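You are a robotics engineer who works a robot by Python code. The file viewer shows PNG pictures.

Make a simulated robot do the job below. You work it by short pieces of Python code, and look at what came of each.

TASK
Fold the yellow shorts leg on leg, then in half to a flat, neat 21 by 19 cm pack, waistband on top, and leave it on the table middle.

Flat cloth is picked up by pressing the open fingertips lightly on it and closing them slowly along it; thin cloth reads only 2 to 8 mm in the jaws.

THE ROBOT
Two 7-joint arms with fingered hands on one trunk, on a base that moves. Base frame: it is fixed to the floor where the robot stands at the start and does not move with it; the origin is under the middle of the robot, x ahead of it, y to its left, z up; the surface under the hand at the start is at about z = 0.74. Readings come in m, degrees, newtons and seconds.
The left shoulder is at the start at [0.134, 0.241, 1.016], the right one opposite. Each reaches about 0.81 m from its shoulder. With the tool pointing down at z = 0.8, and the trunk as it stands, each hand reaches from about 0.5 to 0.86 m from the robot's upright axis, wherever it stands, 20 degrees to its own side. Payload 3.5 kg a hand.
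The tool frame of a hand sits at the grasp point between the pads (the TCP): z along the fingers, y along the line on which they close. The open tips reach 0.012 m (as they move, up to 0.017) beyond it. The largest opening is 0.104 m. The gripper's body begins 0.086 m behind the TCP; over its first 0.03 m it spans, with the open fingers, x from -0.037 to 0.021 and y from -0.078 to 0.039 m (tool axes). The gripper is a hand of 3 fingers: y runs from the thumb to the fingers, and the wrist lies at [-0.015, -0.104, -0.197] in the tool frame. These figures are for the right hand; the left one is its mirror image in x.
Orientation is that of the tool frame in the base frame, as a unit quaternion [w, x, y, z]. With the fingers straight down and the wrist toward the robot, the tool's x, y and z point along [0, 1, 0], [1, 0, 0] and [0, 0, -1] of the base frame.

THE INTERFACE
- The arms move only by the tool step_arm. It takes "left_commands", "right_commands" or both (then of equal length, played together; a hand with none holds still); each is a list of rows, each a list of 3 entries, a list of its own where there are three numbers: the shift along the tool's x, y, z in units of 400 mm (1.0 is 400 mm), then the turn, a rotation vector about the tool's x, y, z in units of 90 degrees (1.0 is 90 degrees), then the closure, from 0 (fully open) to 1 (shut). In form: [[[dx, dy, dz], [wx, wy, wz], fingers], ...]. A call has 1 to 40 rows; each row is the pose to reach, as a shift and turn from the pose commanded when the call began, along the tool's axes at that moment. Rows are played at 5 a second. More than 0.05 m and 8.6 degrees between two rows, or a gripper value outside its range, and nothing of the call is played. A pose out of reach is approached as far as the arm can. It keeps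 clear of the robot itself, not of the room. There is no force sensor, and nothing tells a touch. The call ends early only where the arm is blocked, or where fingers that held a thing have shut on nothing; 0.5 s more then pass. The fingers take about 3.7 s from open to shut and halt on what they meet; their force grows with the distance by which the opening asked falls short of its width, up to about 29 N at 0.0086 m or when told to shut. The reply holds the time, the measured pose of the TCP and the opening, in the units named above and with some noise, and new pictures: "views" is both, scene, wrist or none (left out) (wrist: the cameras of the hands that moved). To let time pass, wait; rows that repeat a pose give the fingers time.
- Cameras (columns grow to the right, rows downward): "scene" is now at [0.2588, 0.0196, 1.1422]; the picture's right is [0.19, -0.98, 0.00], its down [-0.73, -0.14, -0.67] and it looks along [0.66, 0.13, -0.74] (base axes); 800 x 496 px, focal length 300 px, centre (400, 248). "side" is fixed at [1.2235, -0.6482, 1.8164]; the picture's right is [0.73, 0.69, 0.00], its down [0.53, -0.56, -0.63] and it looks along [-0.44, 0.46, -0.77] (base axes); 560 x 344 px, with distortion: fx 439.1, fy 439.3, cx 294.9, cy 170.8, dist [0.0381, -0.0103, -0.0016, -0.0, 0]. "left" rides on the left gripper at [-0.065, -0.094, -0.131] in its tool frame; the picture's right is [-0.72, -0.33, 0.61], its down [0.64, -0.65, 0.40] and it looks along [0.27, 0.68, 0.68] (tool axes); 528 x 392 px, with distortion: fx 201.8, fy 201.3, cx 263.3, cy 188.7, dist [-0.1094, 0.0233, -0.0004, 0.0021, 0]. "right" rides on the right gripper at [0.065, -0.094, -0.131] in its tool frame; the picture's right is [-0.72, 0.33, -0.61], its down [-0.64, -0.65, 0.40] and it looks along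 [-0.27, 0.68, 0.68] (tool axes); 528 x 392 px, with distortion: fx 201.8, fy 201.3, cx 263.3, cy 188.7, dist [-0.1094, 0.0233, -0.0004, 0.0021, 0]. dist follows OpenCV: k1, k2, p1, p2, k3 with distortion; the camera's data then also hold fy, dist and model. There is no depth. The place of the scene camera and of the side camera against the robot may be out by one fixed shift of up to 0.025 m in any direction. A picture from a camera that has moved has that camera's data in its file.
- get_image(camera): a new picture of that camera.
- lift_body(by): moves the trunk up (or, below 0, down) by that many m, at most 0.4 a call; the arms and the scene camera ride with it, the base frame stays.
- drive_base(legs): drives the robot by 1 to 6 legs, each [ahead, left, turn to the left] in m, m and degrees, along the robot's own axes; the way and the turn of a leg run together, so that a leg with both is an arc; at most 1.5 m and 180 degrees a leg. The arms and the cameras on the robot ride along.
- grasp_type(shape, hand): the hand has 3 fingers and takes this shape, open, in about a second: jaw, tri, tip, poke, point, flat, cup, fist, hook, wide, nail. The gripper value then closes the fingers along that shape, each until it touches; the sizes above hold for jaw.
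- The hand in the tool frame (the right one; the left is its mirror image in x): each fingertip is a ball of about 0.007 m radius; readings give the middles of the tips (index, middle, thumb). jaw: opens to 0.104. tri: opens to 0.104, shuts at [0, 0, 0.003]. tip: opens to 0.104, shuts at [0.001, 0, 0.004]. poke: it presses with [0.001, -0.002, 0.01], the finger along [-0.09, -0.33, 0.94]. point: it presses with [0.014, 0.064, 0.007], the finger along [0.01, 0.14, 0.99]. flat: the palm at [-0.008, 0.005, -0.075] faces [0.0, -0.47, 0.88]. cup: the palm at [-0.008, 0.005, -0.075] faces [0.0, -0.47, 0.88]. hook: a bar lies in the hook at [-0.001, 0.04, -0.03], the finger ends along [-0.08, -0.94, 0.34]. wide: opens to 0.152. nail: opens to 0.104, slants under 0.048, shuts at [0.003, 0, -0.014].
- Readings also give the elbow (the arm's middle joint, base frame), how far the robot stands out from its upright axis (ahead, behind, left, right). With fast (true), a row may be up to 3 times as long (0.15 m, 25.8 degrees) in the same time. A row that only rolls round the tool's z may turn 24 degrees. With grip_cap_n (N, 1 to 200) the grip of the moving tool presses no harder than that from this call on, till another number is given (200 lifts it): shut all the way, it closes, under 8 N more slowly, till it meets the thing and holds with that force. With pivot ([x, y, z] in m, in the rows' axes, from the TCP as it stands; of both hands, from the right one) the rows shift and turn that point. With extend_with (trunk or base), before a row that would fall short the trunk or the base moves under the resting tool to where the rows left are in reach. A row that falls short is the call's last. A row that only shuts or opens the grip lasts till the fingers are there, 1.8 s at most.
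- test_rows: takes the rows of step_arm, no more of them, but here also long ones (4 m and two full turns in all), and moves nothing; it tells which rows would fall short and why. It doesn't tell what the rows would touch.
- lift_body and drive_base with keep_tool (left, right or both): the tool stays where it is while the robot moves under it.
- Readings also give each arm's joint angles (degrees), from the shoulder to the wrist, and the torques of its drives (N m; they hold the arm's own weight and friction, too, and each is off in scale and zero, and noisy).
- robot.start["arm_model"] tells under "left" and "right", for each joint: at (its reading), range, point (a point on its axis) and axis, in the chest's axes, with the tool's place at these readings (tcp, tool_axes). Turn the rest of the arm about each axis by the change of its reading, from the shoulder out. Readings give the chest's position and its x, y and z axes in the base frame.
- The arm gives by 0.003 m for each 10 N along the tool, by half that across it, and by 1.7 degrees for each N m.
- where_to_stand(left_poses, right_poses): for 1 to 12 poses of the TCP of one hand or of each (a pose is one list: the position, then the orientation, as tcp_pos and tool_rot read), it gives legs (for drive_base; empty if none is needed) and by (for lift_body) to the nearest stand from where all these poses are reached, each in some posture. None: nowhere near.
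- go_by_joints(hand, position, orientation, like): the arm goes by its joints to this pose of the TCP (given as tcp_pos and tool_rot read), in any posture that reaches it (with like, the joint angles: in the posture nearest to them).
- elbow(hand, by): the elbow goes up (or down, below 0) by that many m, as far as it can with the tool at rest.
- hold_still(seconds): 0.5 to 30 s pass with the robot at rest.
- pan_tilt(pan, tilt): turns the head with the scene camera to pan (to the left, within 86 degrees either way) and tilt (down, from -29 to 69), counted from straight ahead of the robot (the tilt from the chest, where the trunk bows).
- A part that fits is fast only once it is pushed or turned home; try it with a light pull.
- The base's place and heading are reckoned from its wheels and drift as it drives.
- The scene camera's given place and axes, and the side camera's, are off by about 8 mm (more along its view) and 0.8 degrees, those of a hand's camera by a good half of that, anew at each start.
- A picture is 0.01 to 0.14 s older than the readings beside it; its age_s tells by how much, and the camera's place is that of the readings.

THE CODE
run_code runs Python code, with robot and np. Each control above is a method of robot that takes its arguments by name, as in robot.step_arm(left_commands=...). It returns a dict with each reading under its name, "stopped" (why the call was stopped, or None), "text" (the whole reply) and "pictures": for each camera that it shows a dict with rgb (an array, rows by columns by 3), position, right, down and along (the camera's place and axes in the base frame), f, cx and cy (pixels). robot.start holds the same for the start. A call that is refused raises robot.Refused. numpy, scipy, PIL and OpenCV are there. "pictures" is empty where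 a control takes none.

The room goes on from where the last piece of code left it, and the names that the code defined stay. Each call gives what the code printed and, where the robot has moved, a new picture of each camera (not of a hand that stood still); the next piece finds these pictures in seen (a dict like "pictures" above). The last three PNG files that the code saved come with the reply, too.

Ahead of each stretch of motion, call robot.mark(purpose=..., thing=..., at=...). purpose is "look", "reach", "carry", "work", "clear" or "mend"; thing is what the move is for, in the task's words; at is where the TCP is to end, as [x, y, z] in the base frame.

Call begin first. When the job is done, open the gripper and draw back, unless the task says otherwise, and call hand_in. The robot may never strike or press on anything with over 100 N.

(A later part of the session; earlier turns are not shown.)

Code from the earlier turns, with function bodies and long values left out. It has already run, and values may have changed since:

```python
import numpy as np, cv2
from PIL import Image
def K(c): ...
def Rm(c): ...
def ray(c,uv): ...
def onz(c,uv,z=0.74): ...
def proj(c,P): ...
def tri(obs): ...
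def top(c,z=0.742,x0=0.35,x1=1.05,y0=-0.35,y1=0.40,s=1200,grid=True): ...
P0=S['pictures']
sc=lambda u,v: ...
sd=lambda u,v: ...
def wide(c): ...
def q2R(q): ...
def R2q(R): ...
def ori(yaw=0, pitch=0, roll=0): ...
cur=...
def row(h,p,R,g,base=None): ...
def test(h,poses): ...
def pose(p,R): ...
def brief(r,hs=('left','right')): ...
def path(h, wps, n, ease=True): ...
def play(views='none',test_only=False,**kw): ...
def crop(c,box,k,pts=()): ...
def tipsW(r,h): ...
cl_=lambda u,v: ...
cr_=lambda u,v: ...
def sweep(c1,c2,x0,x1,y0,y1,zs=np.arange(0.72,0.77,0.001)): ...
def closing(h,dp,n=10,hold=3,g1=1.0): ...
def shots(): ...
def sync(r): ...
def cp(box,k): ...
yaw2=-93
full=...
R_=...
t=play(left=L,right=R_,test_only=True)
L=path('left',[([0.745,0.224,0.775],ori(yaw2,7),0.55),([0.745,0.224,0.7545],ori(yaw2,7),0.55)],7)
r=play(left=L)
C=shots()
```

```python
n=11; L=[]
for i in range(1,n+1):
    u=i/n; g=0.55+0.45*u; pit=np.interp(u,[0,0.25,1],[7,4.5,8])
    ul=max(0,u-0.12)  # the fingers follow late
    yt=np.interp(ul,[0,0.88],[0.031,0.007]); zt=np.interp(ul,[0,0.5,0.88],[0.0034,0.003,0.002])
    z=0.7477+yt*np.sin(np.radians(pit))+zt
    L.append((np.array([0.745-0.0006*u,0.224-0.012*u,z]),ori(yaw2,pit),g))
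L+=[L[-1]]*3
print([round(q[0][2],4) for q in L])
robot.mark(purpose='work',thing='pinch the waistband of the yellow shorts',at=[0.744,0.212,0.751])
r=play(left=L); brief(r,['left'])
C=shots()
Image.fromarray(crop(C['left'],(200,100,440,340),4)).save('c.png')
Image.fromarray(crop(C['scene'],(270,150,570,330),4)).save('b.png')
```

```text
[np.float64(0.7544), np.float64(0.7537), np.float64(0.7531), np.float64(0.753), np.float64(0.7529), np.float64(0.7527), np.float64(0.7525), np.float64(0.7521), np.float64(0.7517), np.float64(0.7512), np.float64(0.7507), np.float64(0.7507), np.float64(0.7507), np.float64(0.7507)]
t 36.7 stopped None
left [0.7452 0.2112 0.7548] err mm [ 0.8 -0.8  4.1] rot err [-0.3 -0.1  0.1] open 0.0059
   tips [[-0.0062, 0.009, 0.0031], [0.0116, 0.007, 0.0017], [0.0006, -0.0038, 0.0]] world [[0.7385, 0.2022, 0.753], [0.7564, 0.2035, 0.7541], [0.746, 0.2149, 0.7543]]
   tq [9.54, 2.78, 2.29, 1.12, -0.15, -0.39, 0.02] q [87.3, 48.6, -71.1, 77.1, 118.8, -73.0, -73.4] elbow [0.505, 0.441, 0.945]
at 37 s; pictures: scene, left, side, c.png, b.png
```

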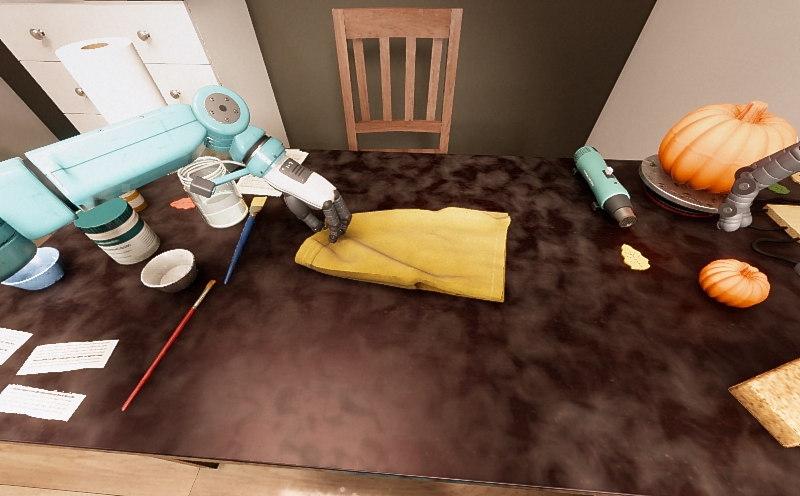

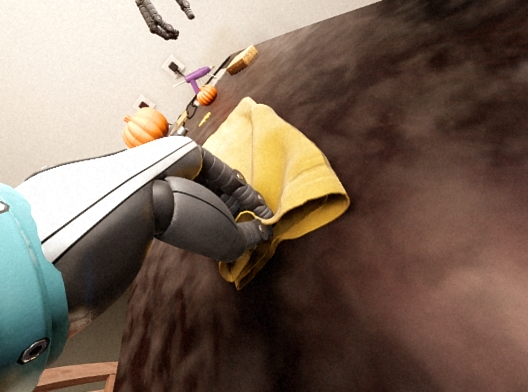

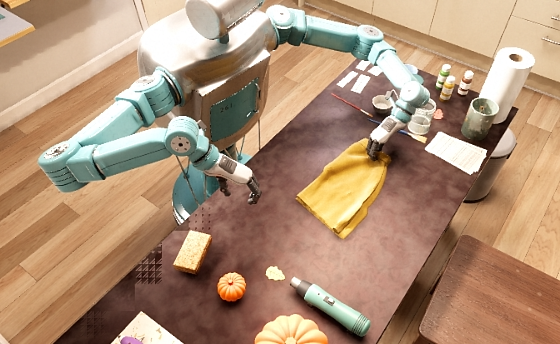

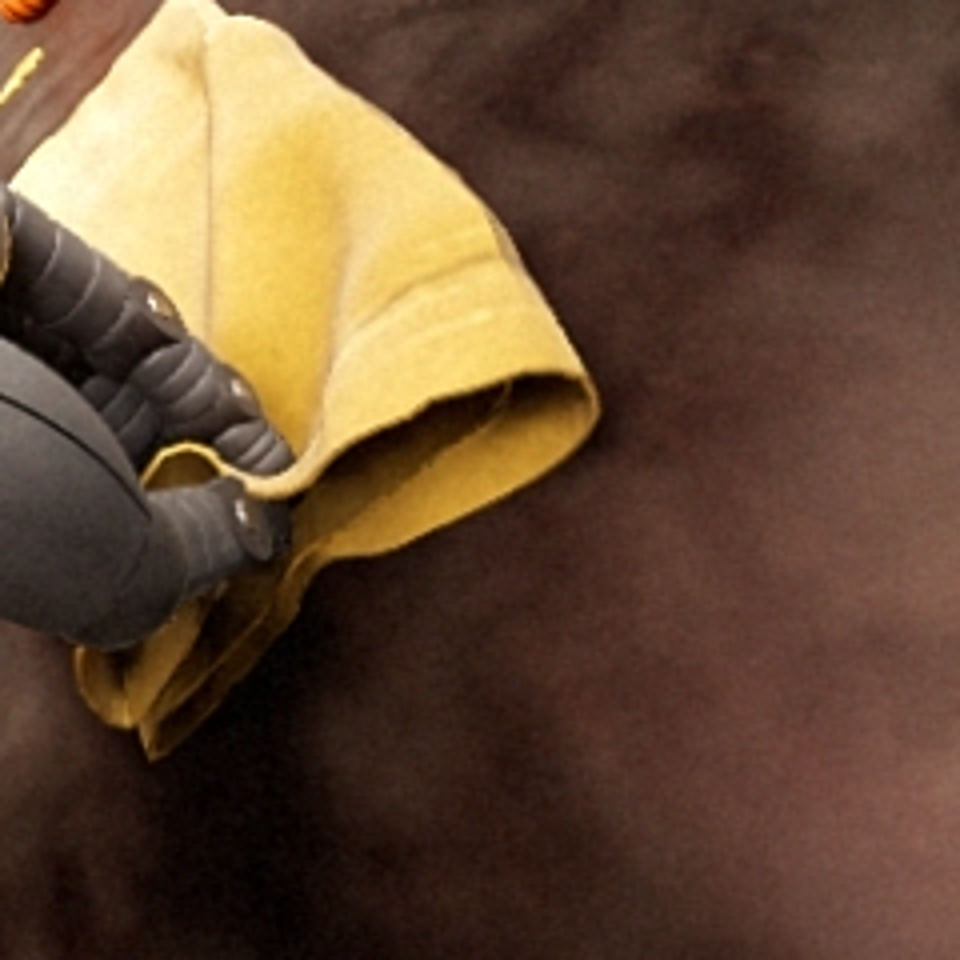

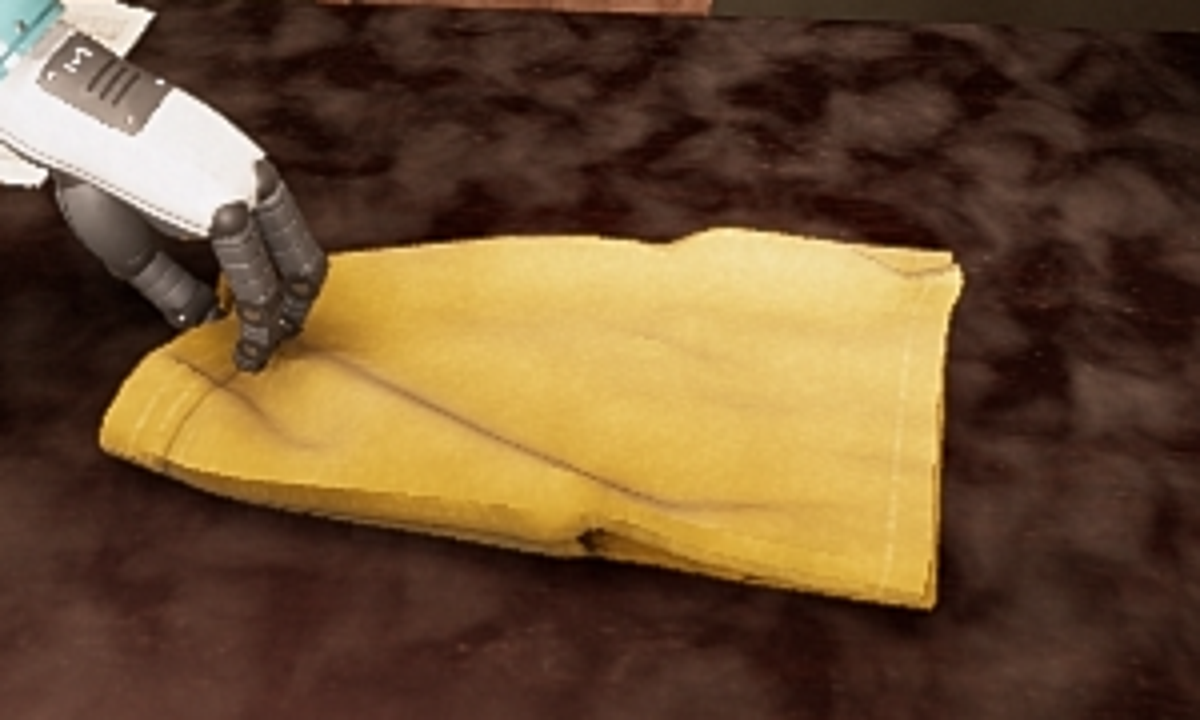

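```python
L=path('left',[([0.744,0.209,0.77],ori(yaw2,7),1),([0.7435,0.200,0.792],ori(yaw2,5),1)],6)
robot.mark(purpose='work',thing='fold the waistband of the yellow shorts over to the hems',at=[0.7435,0.2,0.792])
r=play(left=L); brief(r,['left'])
C=shots()
Image.fromarray(crop(C['left'],(180,100,420,340),4)).save('c.png')
Image.fromarray(crop(C['scene'],(270,150,570,330),4)).save('b.png')
Image.fromarray(crop(C['side'],(260,90,430,250),6)).save('a.png')
```

```text
t 38.9 stopped None
left [0.7441 0.1997 0.7925] err mm [ 0.6 -0.3  0.5] rot err [-0.  -0.   0.2] open 0.0033
   tips [[-0.0081, 0.0074, 0.0024], [0.01, 0.0067, 0.0027], [0.0007, -0.003, 0.0011]] world [[0.7356, 0.1925, 0.7908], [0.7538, 0.1923, 0.7904], [0.7449, 0.2026, 0.7911]]
   tq [13.55, 1.3, 5.08, 1.11, 0.66, 0.12, 0.05] q [93.5, 48.3, -73.1, 81.2, 117.0, -74.5, -65.7] elbow [0.512, 0.44, 0.967]
at 39 s; pictures: scene, left, side, c.png, b.png, a.png
```

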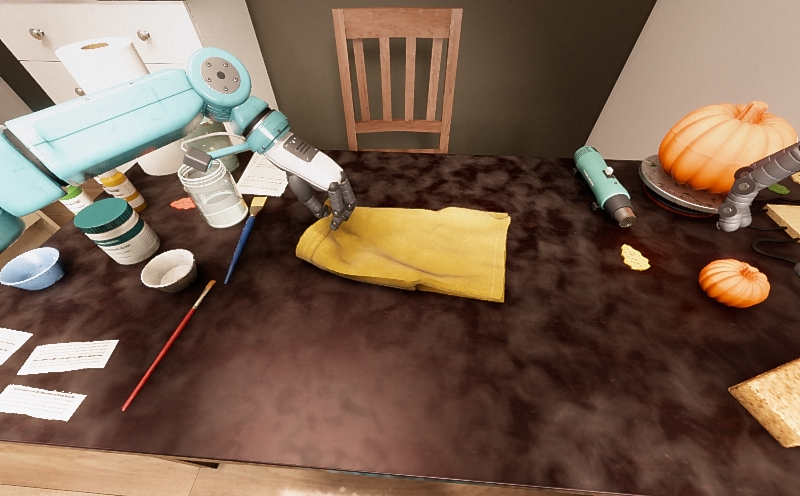

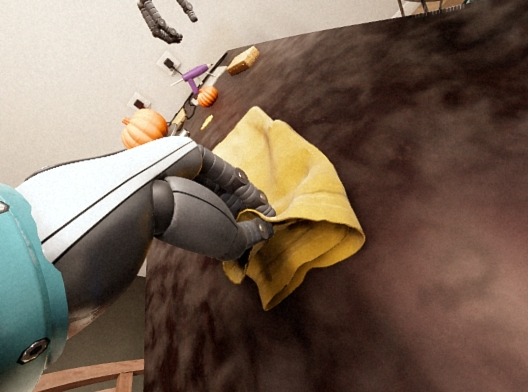

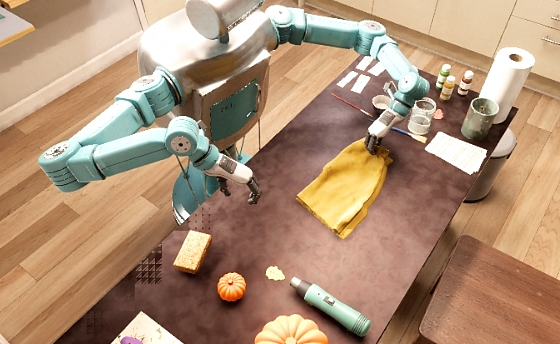

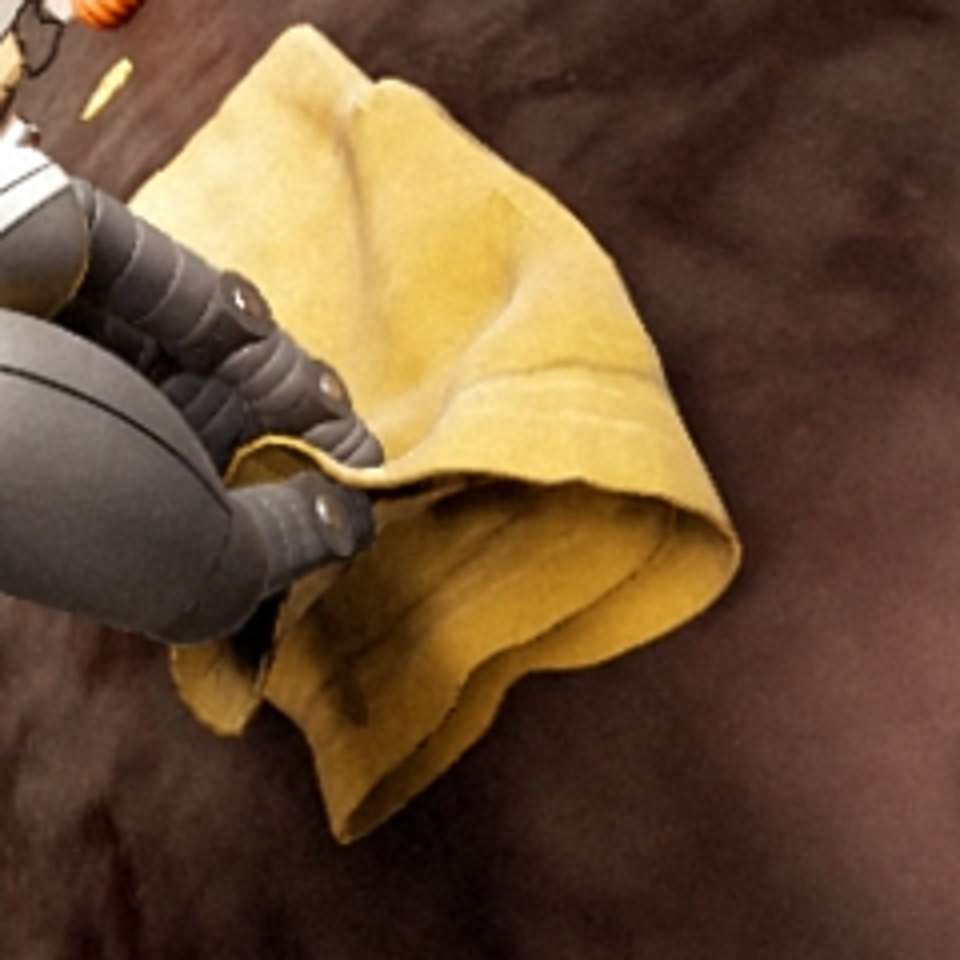

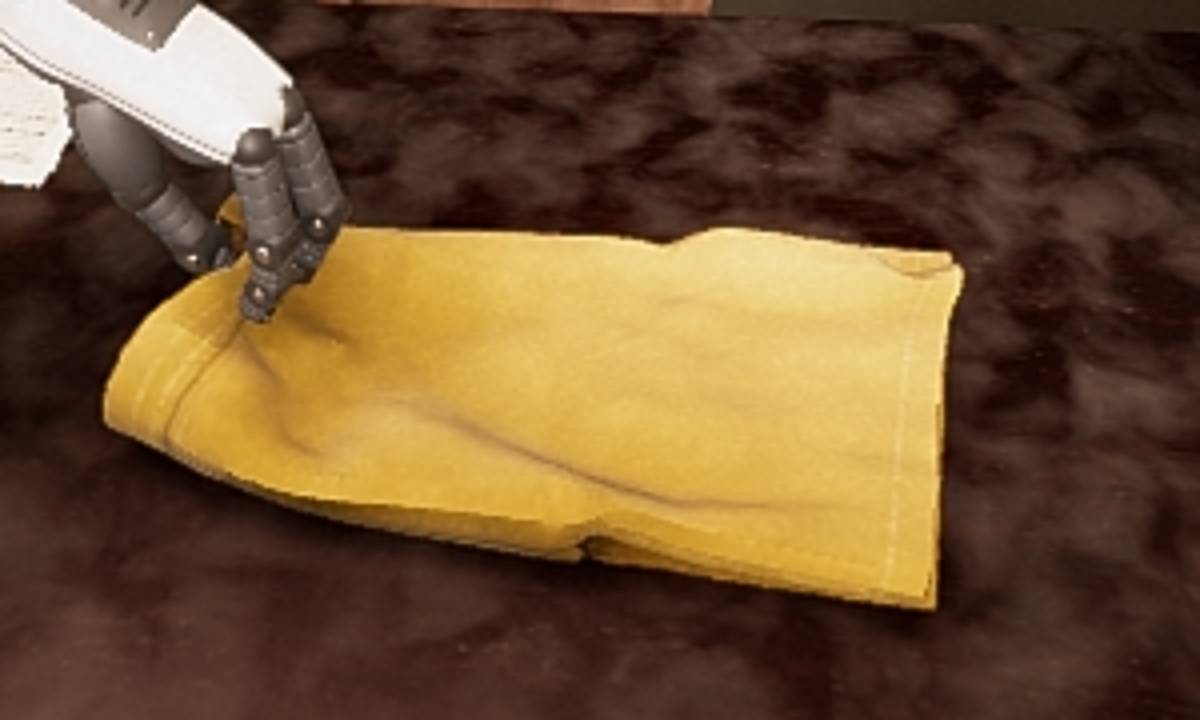

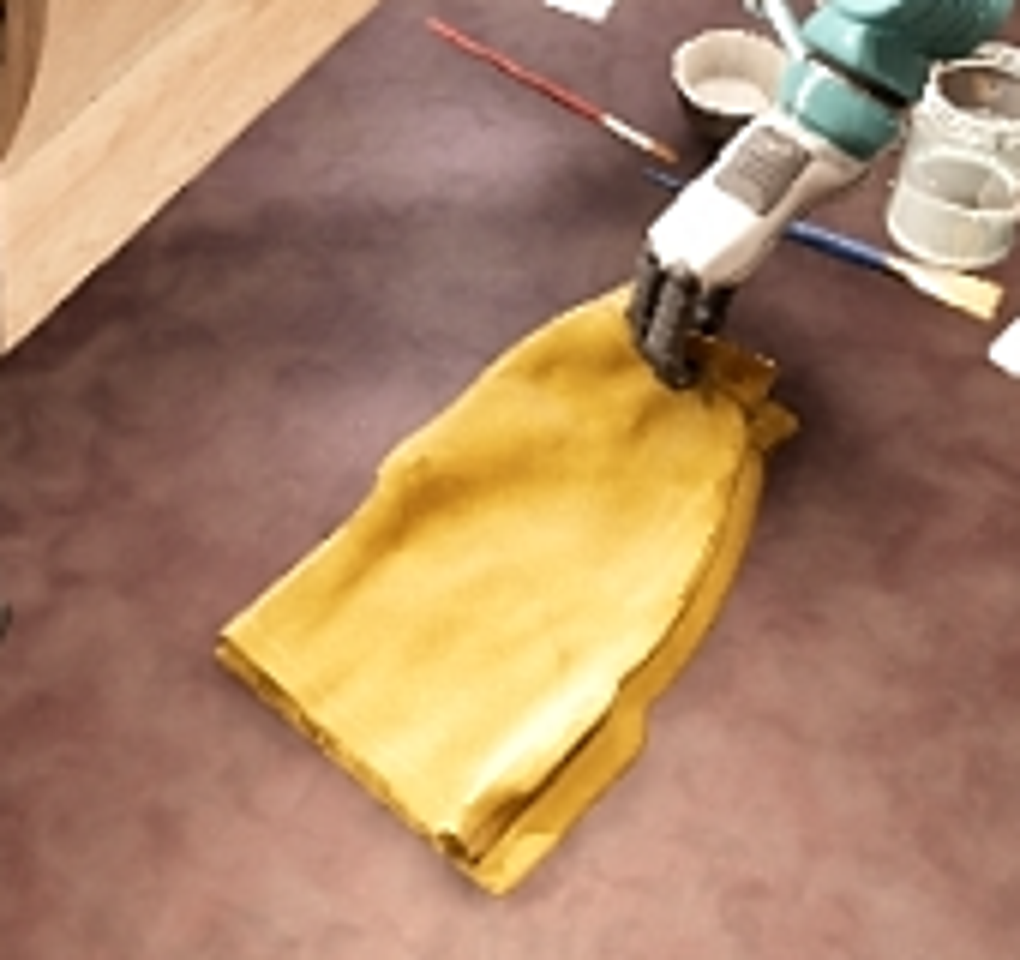

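```python
L=path('left',[([0.744,0.208,0.774],ori(yaw2,5),0.85),([0.744,0.221,0.778],ori(yaw2,3),0.33)],12,ease=False); L+=[L[-1]]*2
robot.mark(purpose='mend',thing='grip all layers of the waistband anew',at=[0.744,0.221,0.753])
r=play(left=L); brief(r,['left'])
C=shots()
Image.fromarray(crop(C['left'],(180,100,420,340),4)).save('c.png')
Image.fromarray(top(C['left'],0.746,0.6,0.95,-0.05,0.35,2500)).save('b.png')
Image.fromarray(top(C['side'],0.755,0.6,0.95,-0.2,0.35,2000)).save('a.png')
```

```text
t 42.2 stopped None
left [0.7441 0.2206 0.7778] err mm [ 0.1 -0.4 -0.2] rot err [-0.1  0.2  0.2] open 0.0688
   tips [[-0.0053, 0.0416, 0.0037], [0.0112, 0.0419, 0.0035], [-0.0001, -0.0429, 0.003]] world [[0.7368, 0.1792, 0.7764], [0.7533, 0.1781, 0.7765], [0.746, 0.2632, 0.7725]]
   tq [12.71, 2.17, 5.26, 1.36, 0.72, 0.14, -0.01] q [92.2, 49.4, -73.0, 79.9, 115.6, -75.5, -68.0] elbow [0.507, 0.444, 0.963]
at 42 s; pictures: scene, left, side, c.png, b.png, a.png
```

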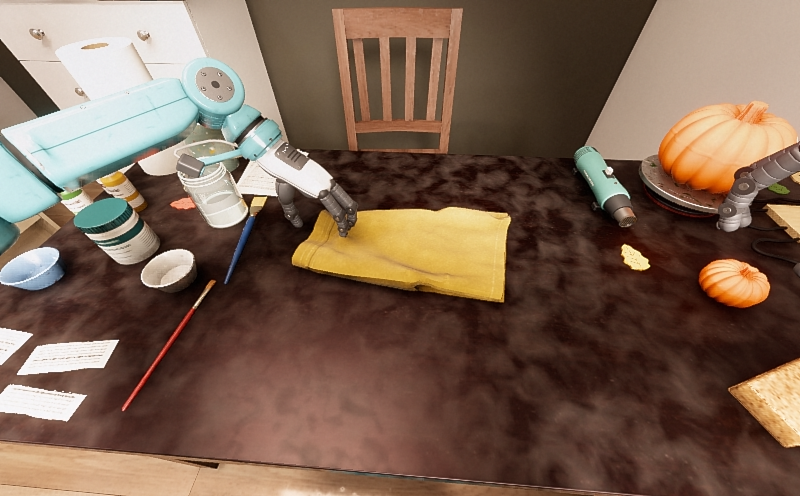

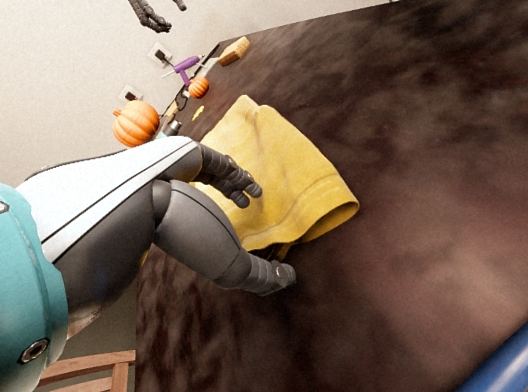

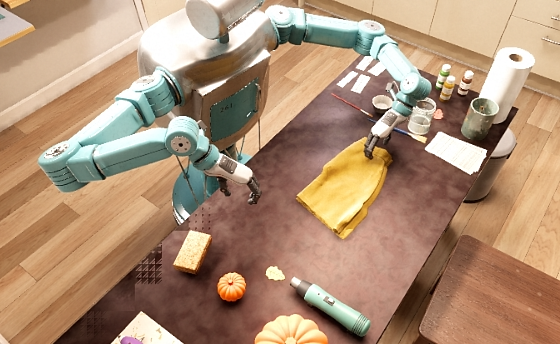

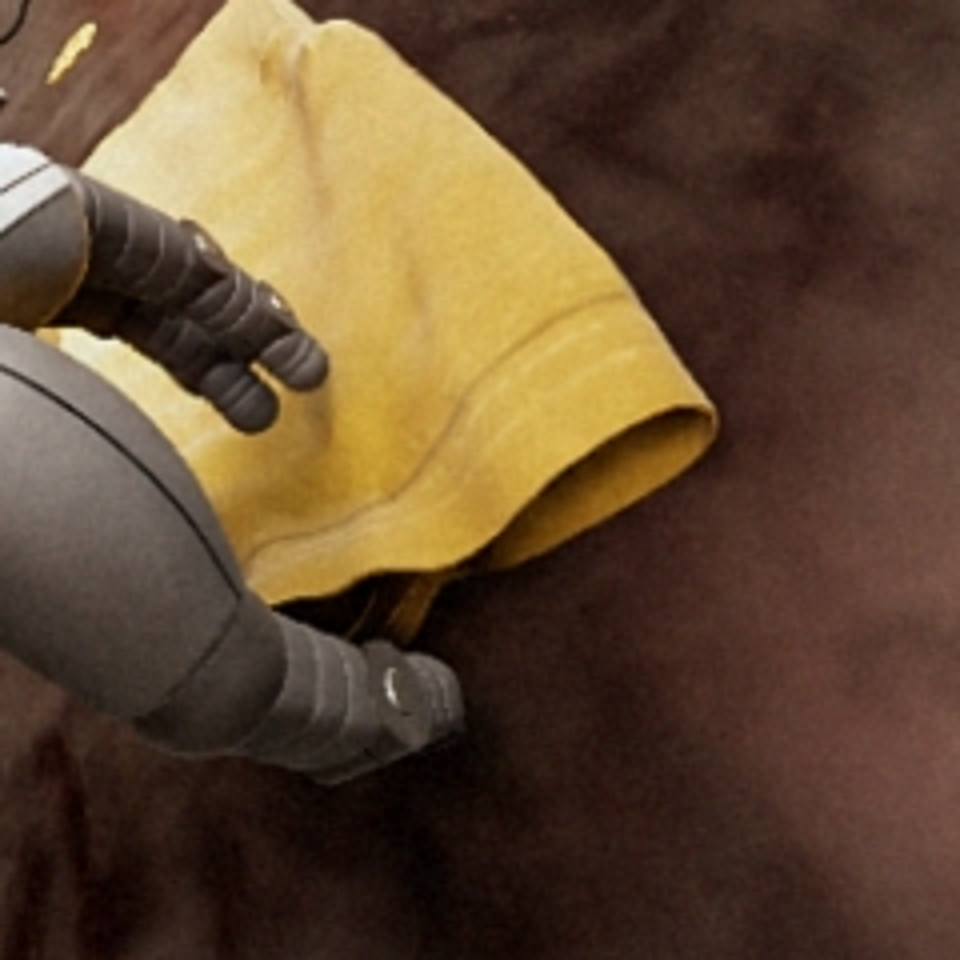

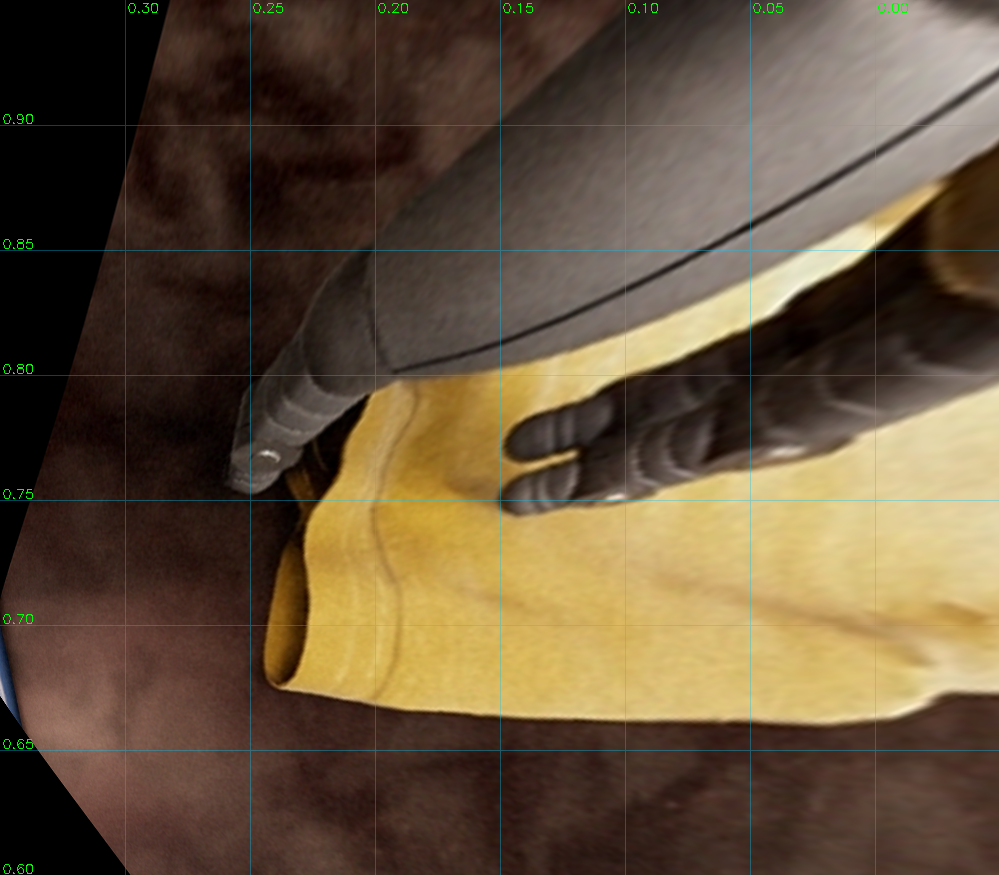

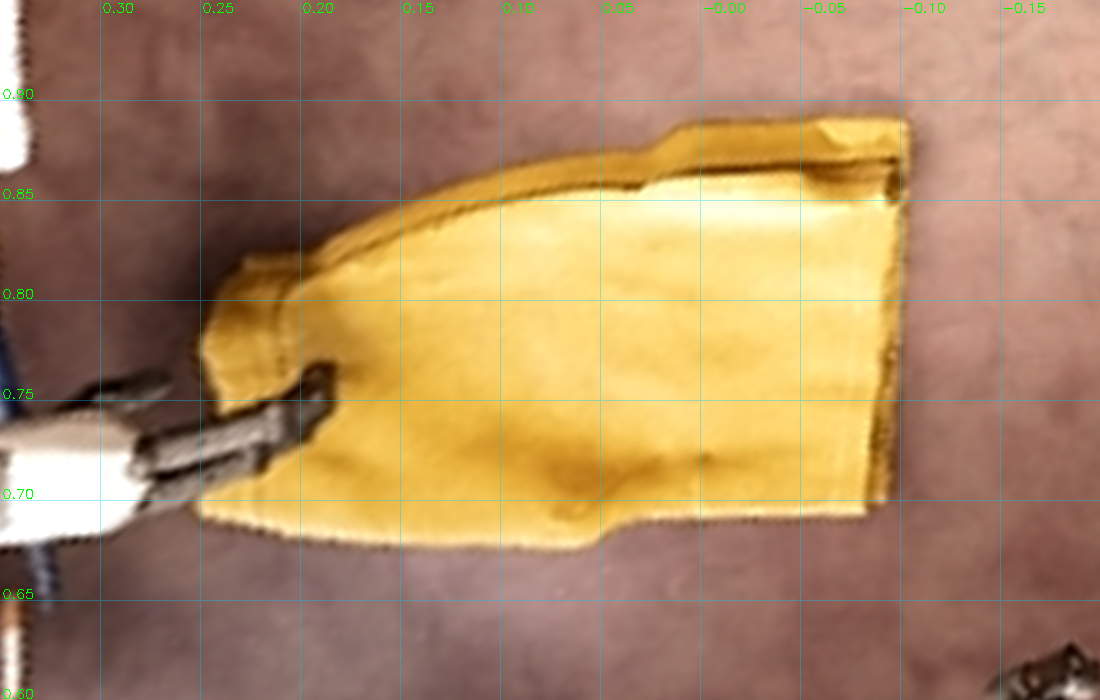

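```python
def camat(c,p_from,R_from,p_to,R_to):
    d=dict(c); Rr=R_to*R_from.inv()
    d['position']=np.array(p_to)+Rr.apply(np.array(c['position'])-p_from)
    for k in('right','down','along'): d[k]=Rr.apply(c[k])
    return d
cprev=camat(C['left'],np.array(r['left_tcp_pos']),q2R(r['left_tool_rot']),[0.7441,0.1997,0.7925],ori(yaw2,5))
l_=cp((180,100),4)
print(tri([(C['left'],l_(445,573)),(cprev,l_(518,676))]))
for uv in [(712,445),(600,522),(520,565),(480,572),(445,574),(428,612),(405,643)]:
    print(uv,[onz(C['left'],l_(*uv),z).round(3)[:2].tolist() for z in (0.743,0.75,0.757)])
im=crop(C['left'],(250,200,340,280),12).astype(float); im=(255*(im/255)**0.55).astype(np.uint8)
Image.fromarray(im).save('a.png')
```

```text
(array([0.74001414, 0.23504471, 0.75774062]), [array([-0.8,  0.6]), array([ 0.9, -0.6])])
(712, 445) [[0.68, 0.243], [0.68, 0.246], [0.68, 0.25]]
(600, 522) [[0.708, 0.24], [0.707, 0.244], [0.706, 0.248]]
(520, 565) [[0.728, 0.237], [0.726, 0.24], [0.724, 0.244]]
(480, 572) [[0.737, 0.232], [0.735, 0.236], [0.732, 0.24]]
(445, 574) [[0.745, 0.226], [0.742, 0.231], [0.739, 0.235]]
(428, 612) [[0.753, 0.231], [0.75, 0.235], [0.747, 0.239]]
(405, 643) [[0.762, 0.234], [0.758, 0.238], [0.755, 0.242]]
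at 42 s; pictures: a.png
```

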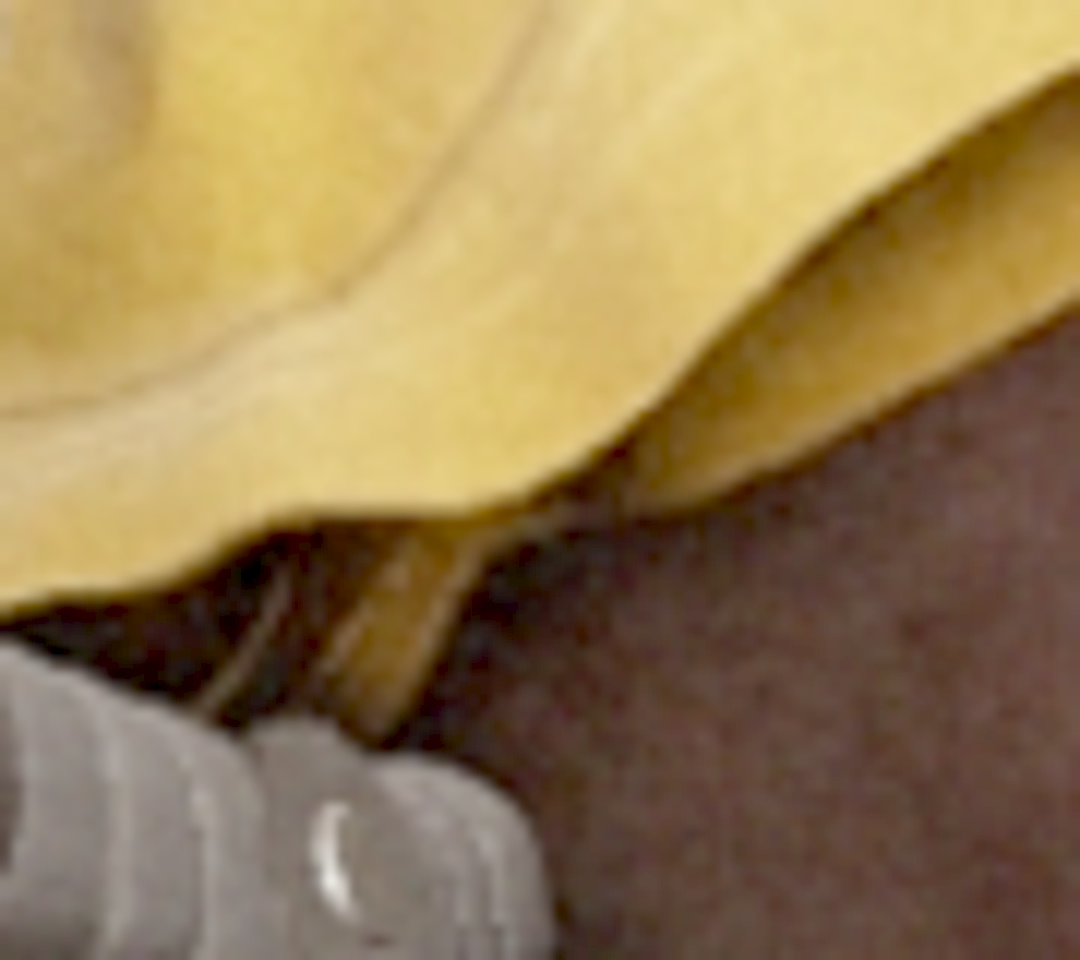

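```python
L=path('left',[([0.741,0.216,0.7537],ori(yaw2,4),0.33)],4)
n=8
for i in range(1,n+1):
    u=i/n; g=0.33+0.33*u; pit=4+3*u; yt=0.043-0.018*max(0,u-0.12)/0.88
    L.append((np.array([0.741-0.0008*u,0.216-0.017*u,0.7477+yt*np.sin(np.radians(pit))+0.003]),ori(yaw2,pit),g))
r=play(left=L); brief(r,['left'])
C=shots()
im=crop(C['left'],(200,150,380,310),6).astype(float); Image.fromarray((255*(im/255)**0.7).astype(np.uint8)).save('c.png')
```

```text
t 45.0 stopped None
left [0.7407 0.1988 0.7544] err mm [ 0.5 -0.2  0.7] rot err [ 0.1 -0.2 -0.2] open 0.0255
   tips [[-0.0056, 0.015, 0.0012], [0.0114, 0.0168, 0.001], [-0.0016, -0.002, -0.0048]] world [[0.7343, 0.1841, 0.755], [0.7511, 0.1814, 0.7555], [0.7392, 0.2014, 0.7589]]
   tq [11.72, 2.11, 4.57, 1.25, 0.54, 0.07, -0.03] q [89.2, 48.6, -73.9, 80.4, 118.0, -70.8, -70.6] elbow [0.508, 0.441, 0.949]
at 46 s; pictures: scene, left, side, c.png
```

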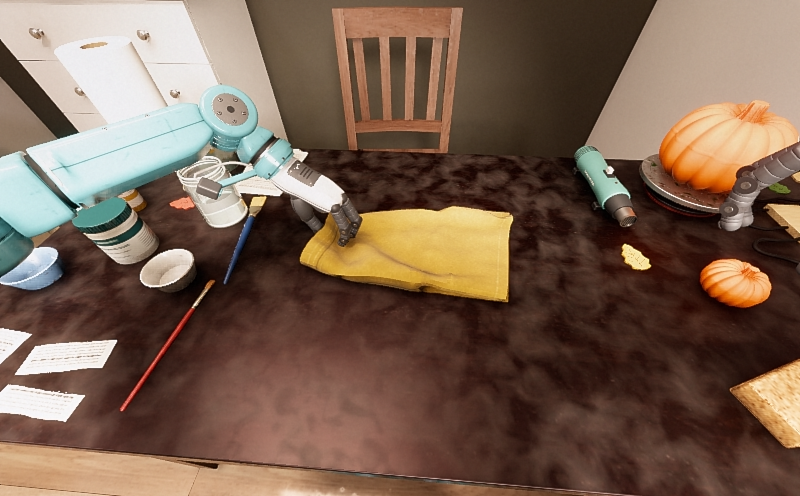

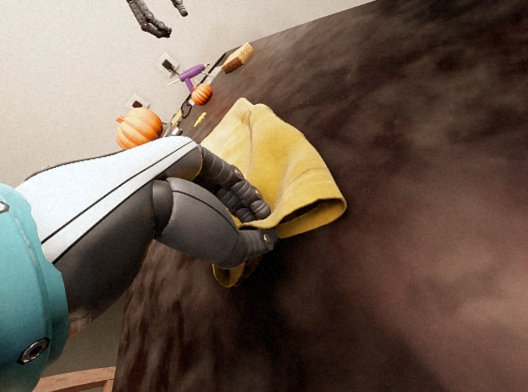

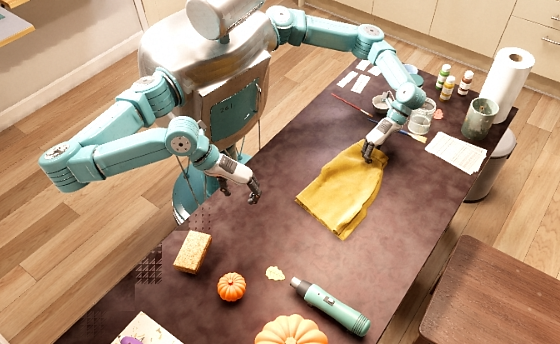

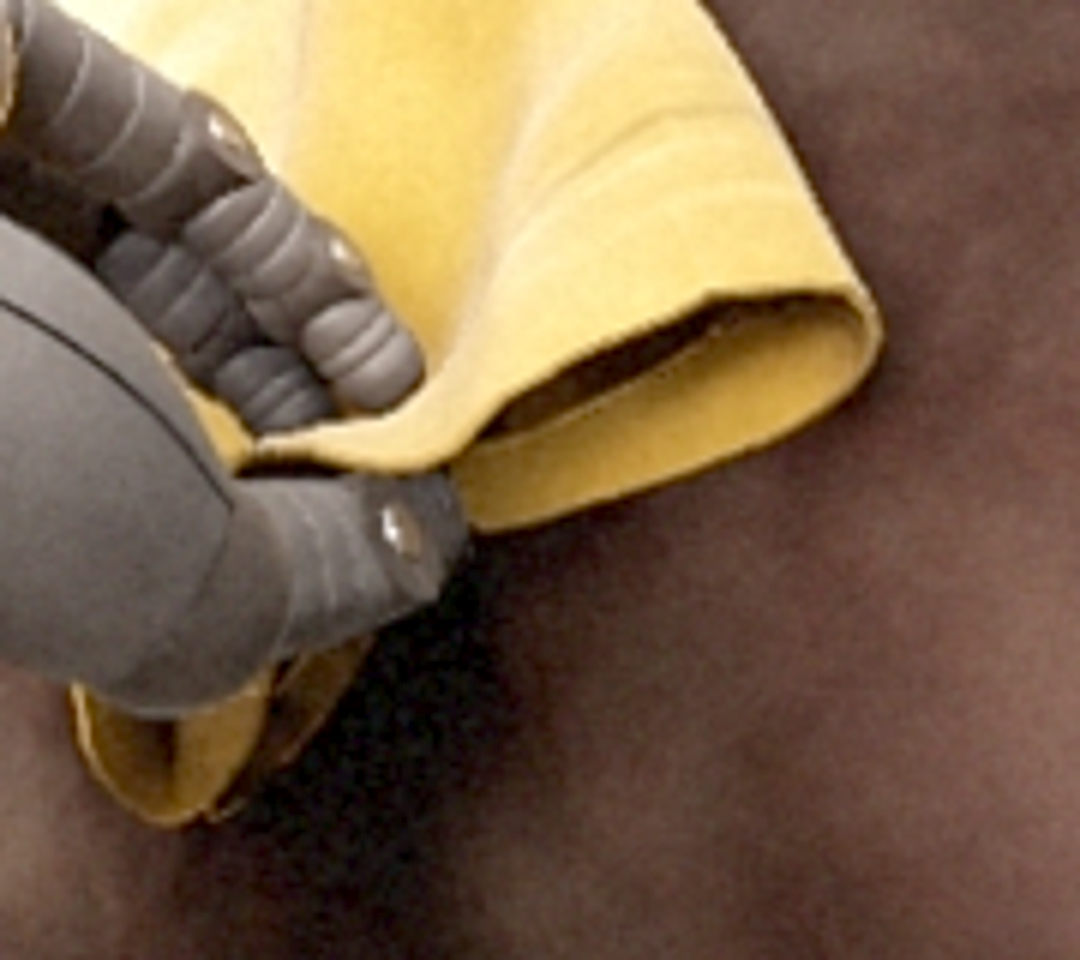

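```python
p,_=cur['left']; L=[]
for i in range(1,8):
    u=i/7; L.append((np.array([p[0],p[1]-0.006*u,p[2]-0.002*u]),ori(yaw2,7+u),0.66+0.34*u))
L+=[L[-1]]*2
robot.mark(purpose='work',thing='pinch the waistband of the yellow shorts',at=[0.74,0.193,0.752])
r=play(left=L); brief(r,['left'])
C=shots()
im=crop(C['left'],(200,150,380,310),6).astype(float); Image.fromarray((255*(im/255)**0.7).astype(np.uint8)).save('a.png')
L=path('left',[([0.74,0.191,0.77],ori(yaw2,7),1),([0.7395,0.181,0.792],ori(yaw2,4),1)],6)
robot.mark(purpose='work',thing='fold the waistband of the yellow shorts over to the hems',at=[0.7395,0.181,0.792])
r=play(left=L); brief(r,['left'])
C=shots()
im=crop(C['left'],(180,100,420,340),4).astype(float); Image.fromarray((255*(im/255)**0.7).astype(np.uint8)).save('c.png')
Image.fromarray(crop(C['scene'],(270,150,570,330),4)).save('b.png')
```

```text
t 47.8 stopped None
left [0.7407 0.1922 0.7547] err mm [ 0.5 -0.8  3. ] rot err [-0.3 -0.1 -0.2] open 0.0081
   tips [[-0.005, 0.0105, 0.0033], [0.0104, 0.0083, 0.0024], [0.0016, -0.0043, 0.0007]] world [[0.7351, 0.1816, 0.7529], [0.7506, 0.1831, 0.7535], [0.7425, 0.1963, 0.7534]]
   tq [10.51, 1.93, 2.91, 1.01, -0.08, -0.07, -0.04] q [88.5, 48.0, -73.3, 80.0, 118.7, -70.5, -70.9] elbow [0.509, 0.439, 0.946]
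t 49.8 stopped None
left [0.739  0.1808 0.7924] err mm [-0.5 -0.2  0.4] rot err [-0.1  0.2  0.1] open 0.0026
   tips [[-0.0059, 0.009, 0.0033], [0.0117, 0.0069, 0.0033], [-0.0015, -0.0053, 0.0008]] world [[0.7326, 0.1719, 0.7898], [0.7503, 0.1731, 0.7896], [0.7378, 0.1861, 0.7912]]
   tq [13.43, 1.61, 5.72, 1.07, 0.81, 0.18, 0.01] q [94.0, 47.2, -73.5, 84.1, 115.1, -73.2, -61.7] elbow [0.517, 0.435, 0.965]
at 50 s; pictures: scene, left, side, a.png, c.png, b.png
```

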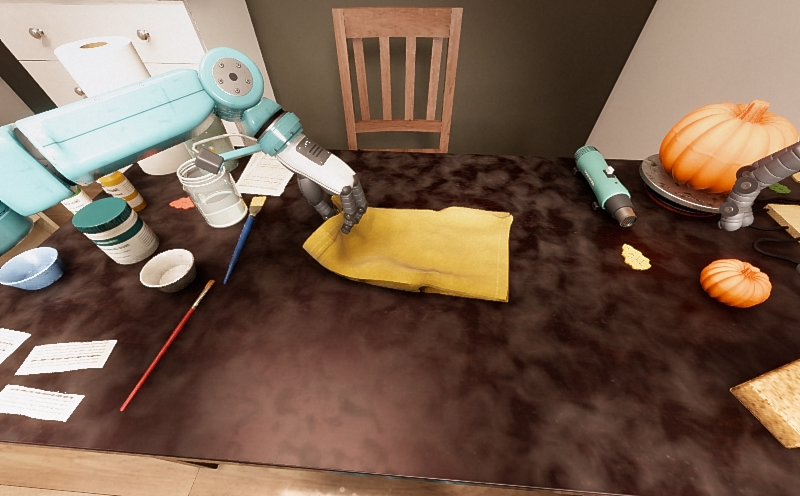

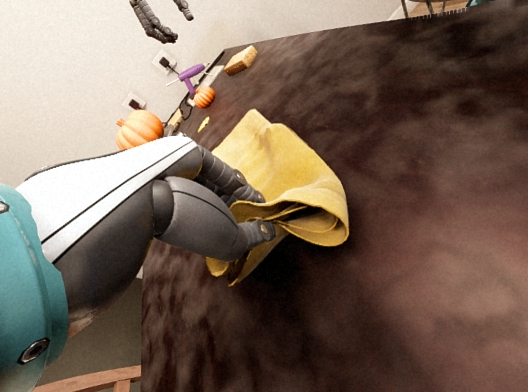

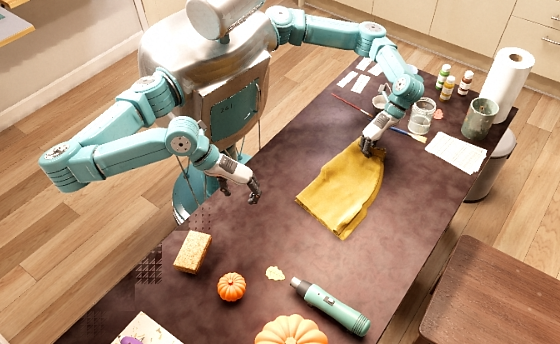

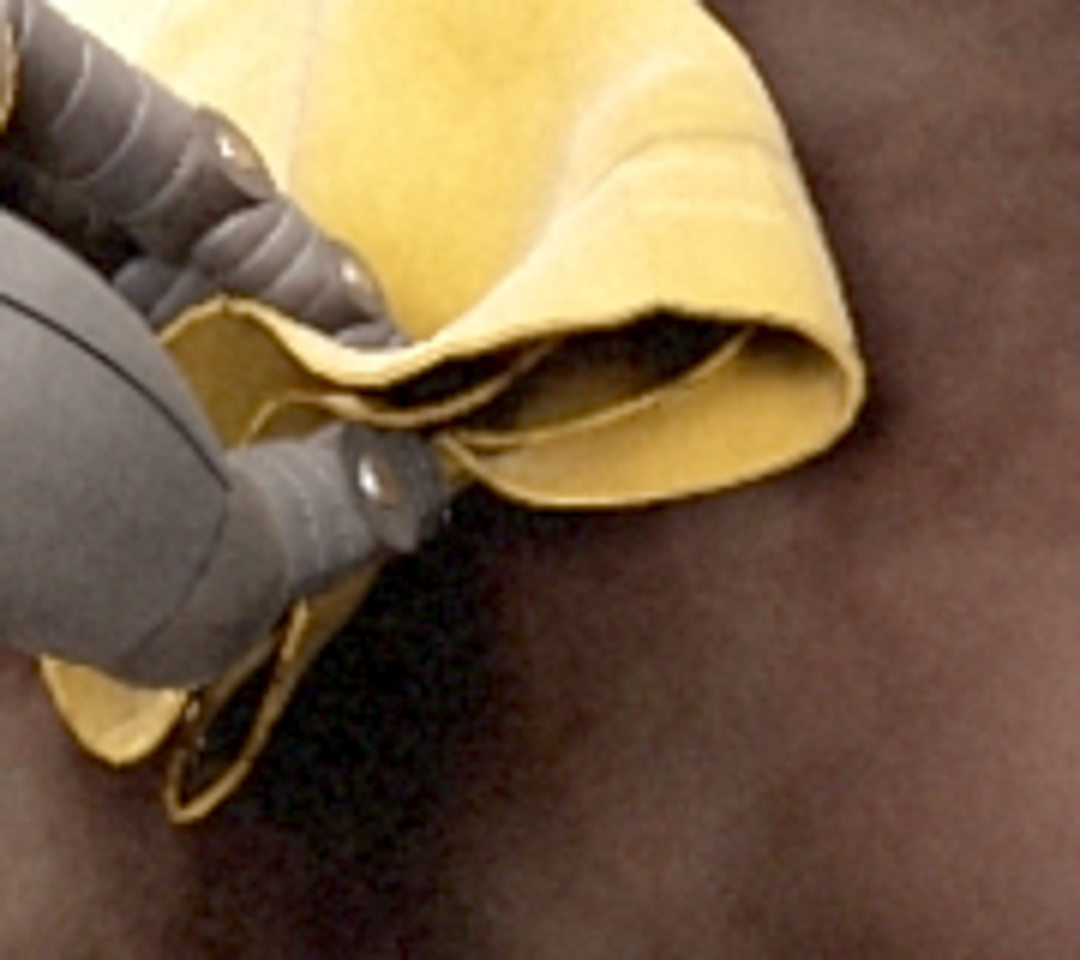

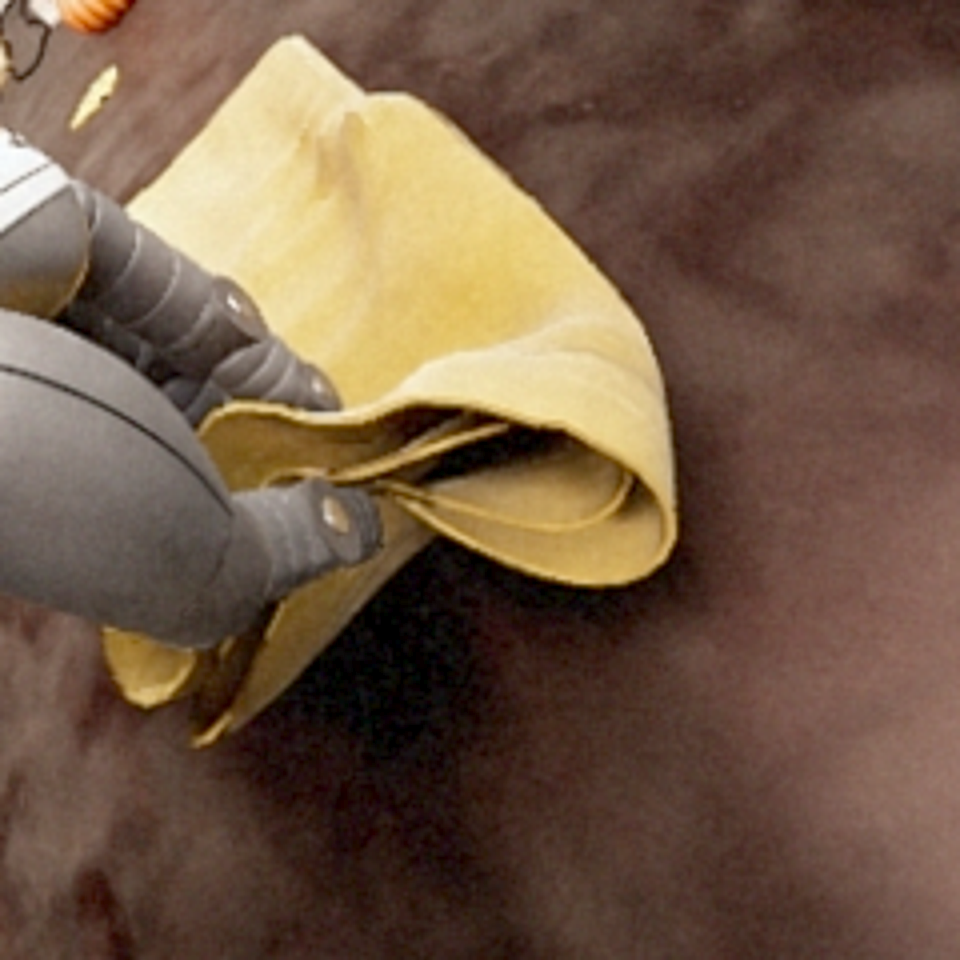

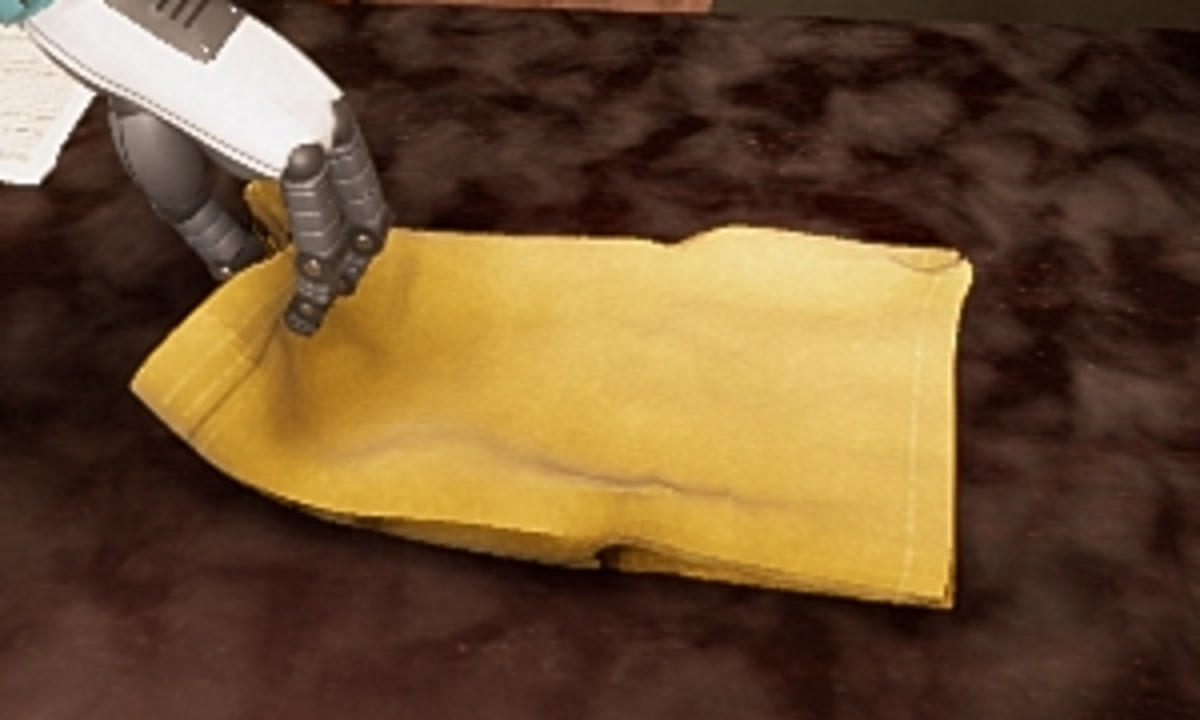

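```python
xo=lambda y:0.7395-0.045*(0.181-y)
W=[([xo(0.15),0.15,0.83],ori(yaw2,-4),1),([xo(0.10),0.10,0.854],ori(yaw2,-15),1),([xo(0.045),0.045,0.85],ori(yaw2,-28),1)]
L=path('left',W,11)
print(test('left',[(w[0],w[1]) for w in W]+[([xo(0),0.0,0.82],ori(yaw2,-40)),([xo(-0.02),-0.02,0.79],ori(yaw2,-48)),([xo(-0.06),-0.06,0.795],ori(yaw2,-30))]))
t=play(left=L,test_only=True)
if 'every row is in reach' in t:
    robot.mark(purpose='work',thing='fold the waistband of the yellow shorts over to the hems',at=[xo(0.045),0.045,0.85])
    r=play(left=L); brief(r,['left'])
    C=shots()
    Image.fromarray(crop(C['scene'],(300,130,570,330),4)).save('b.png')
    Image.fromarray(crop(C['side'],(260,100,430,260),6)).save('a.png')
    Image.fromarray(crop(C['right'],(80,0,280,180),5)).save('c.png')
```

```text
every row is in reach
left fingertips at the last pose, as now bent (base frame): [[0.722, -0.066, 0.787], [0.741, -0.066, 0.789], [0.728, -0.056, 0.797]]
every row is in reach
left fingertips at the last pose, as now bent (base frame): [[0.727, 0.039, 0.842], [0.745, 0.039, 0.844], [0.733, 0.05, 0.852]]
t 52.4 stopped None
left [0.7335 0.0446 0.85  ] err mm [ 0.1 -0.4  0. ] rot err [ 0.  -0.1  0.2] open 0.0026
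   tips [[-0.0059, 0.009, 0.0033], [0.0124, 0.0062, 0.0037], [-0.0015, -0.0053, 0.0008]] world [[0.7273, 0.0385, 0.8428], [0.7457, 0.0403, 0.8439], [0.7322, 0.0497, 0.8518]]
   tq [15.34, 1.08, 4.97, -0.08, 0.22, 0.17, 0.03] q [114.6, 13.8, -87.8, 76.0, 99.2, -87.0, -30.1] elbow [0.595, 0.277, 1.047]
at 53 s; pictures: scene, left, side, b.png, a.png, c.png
```

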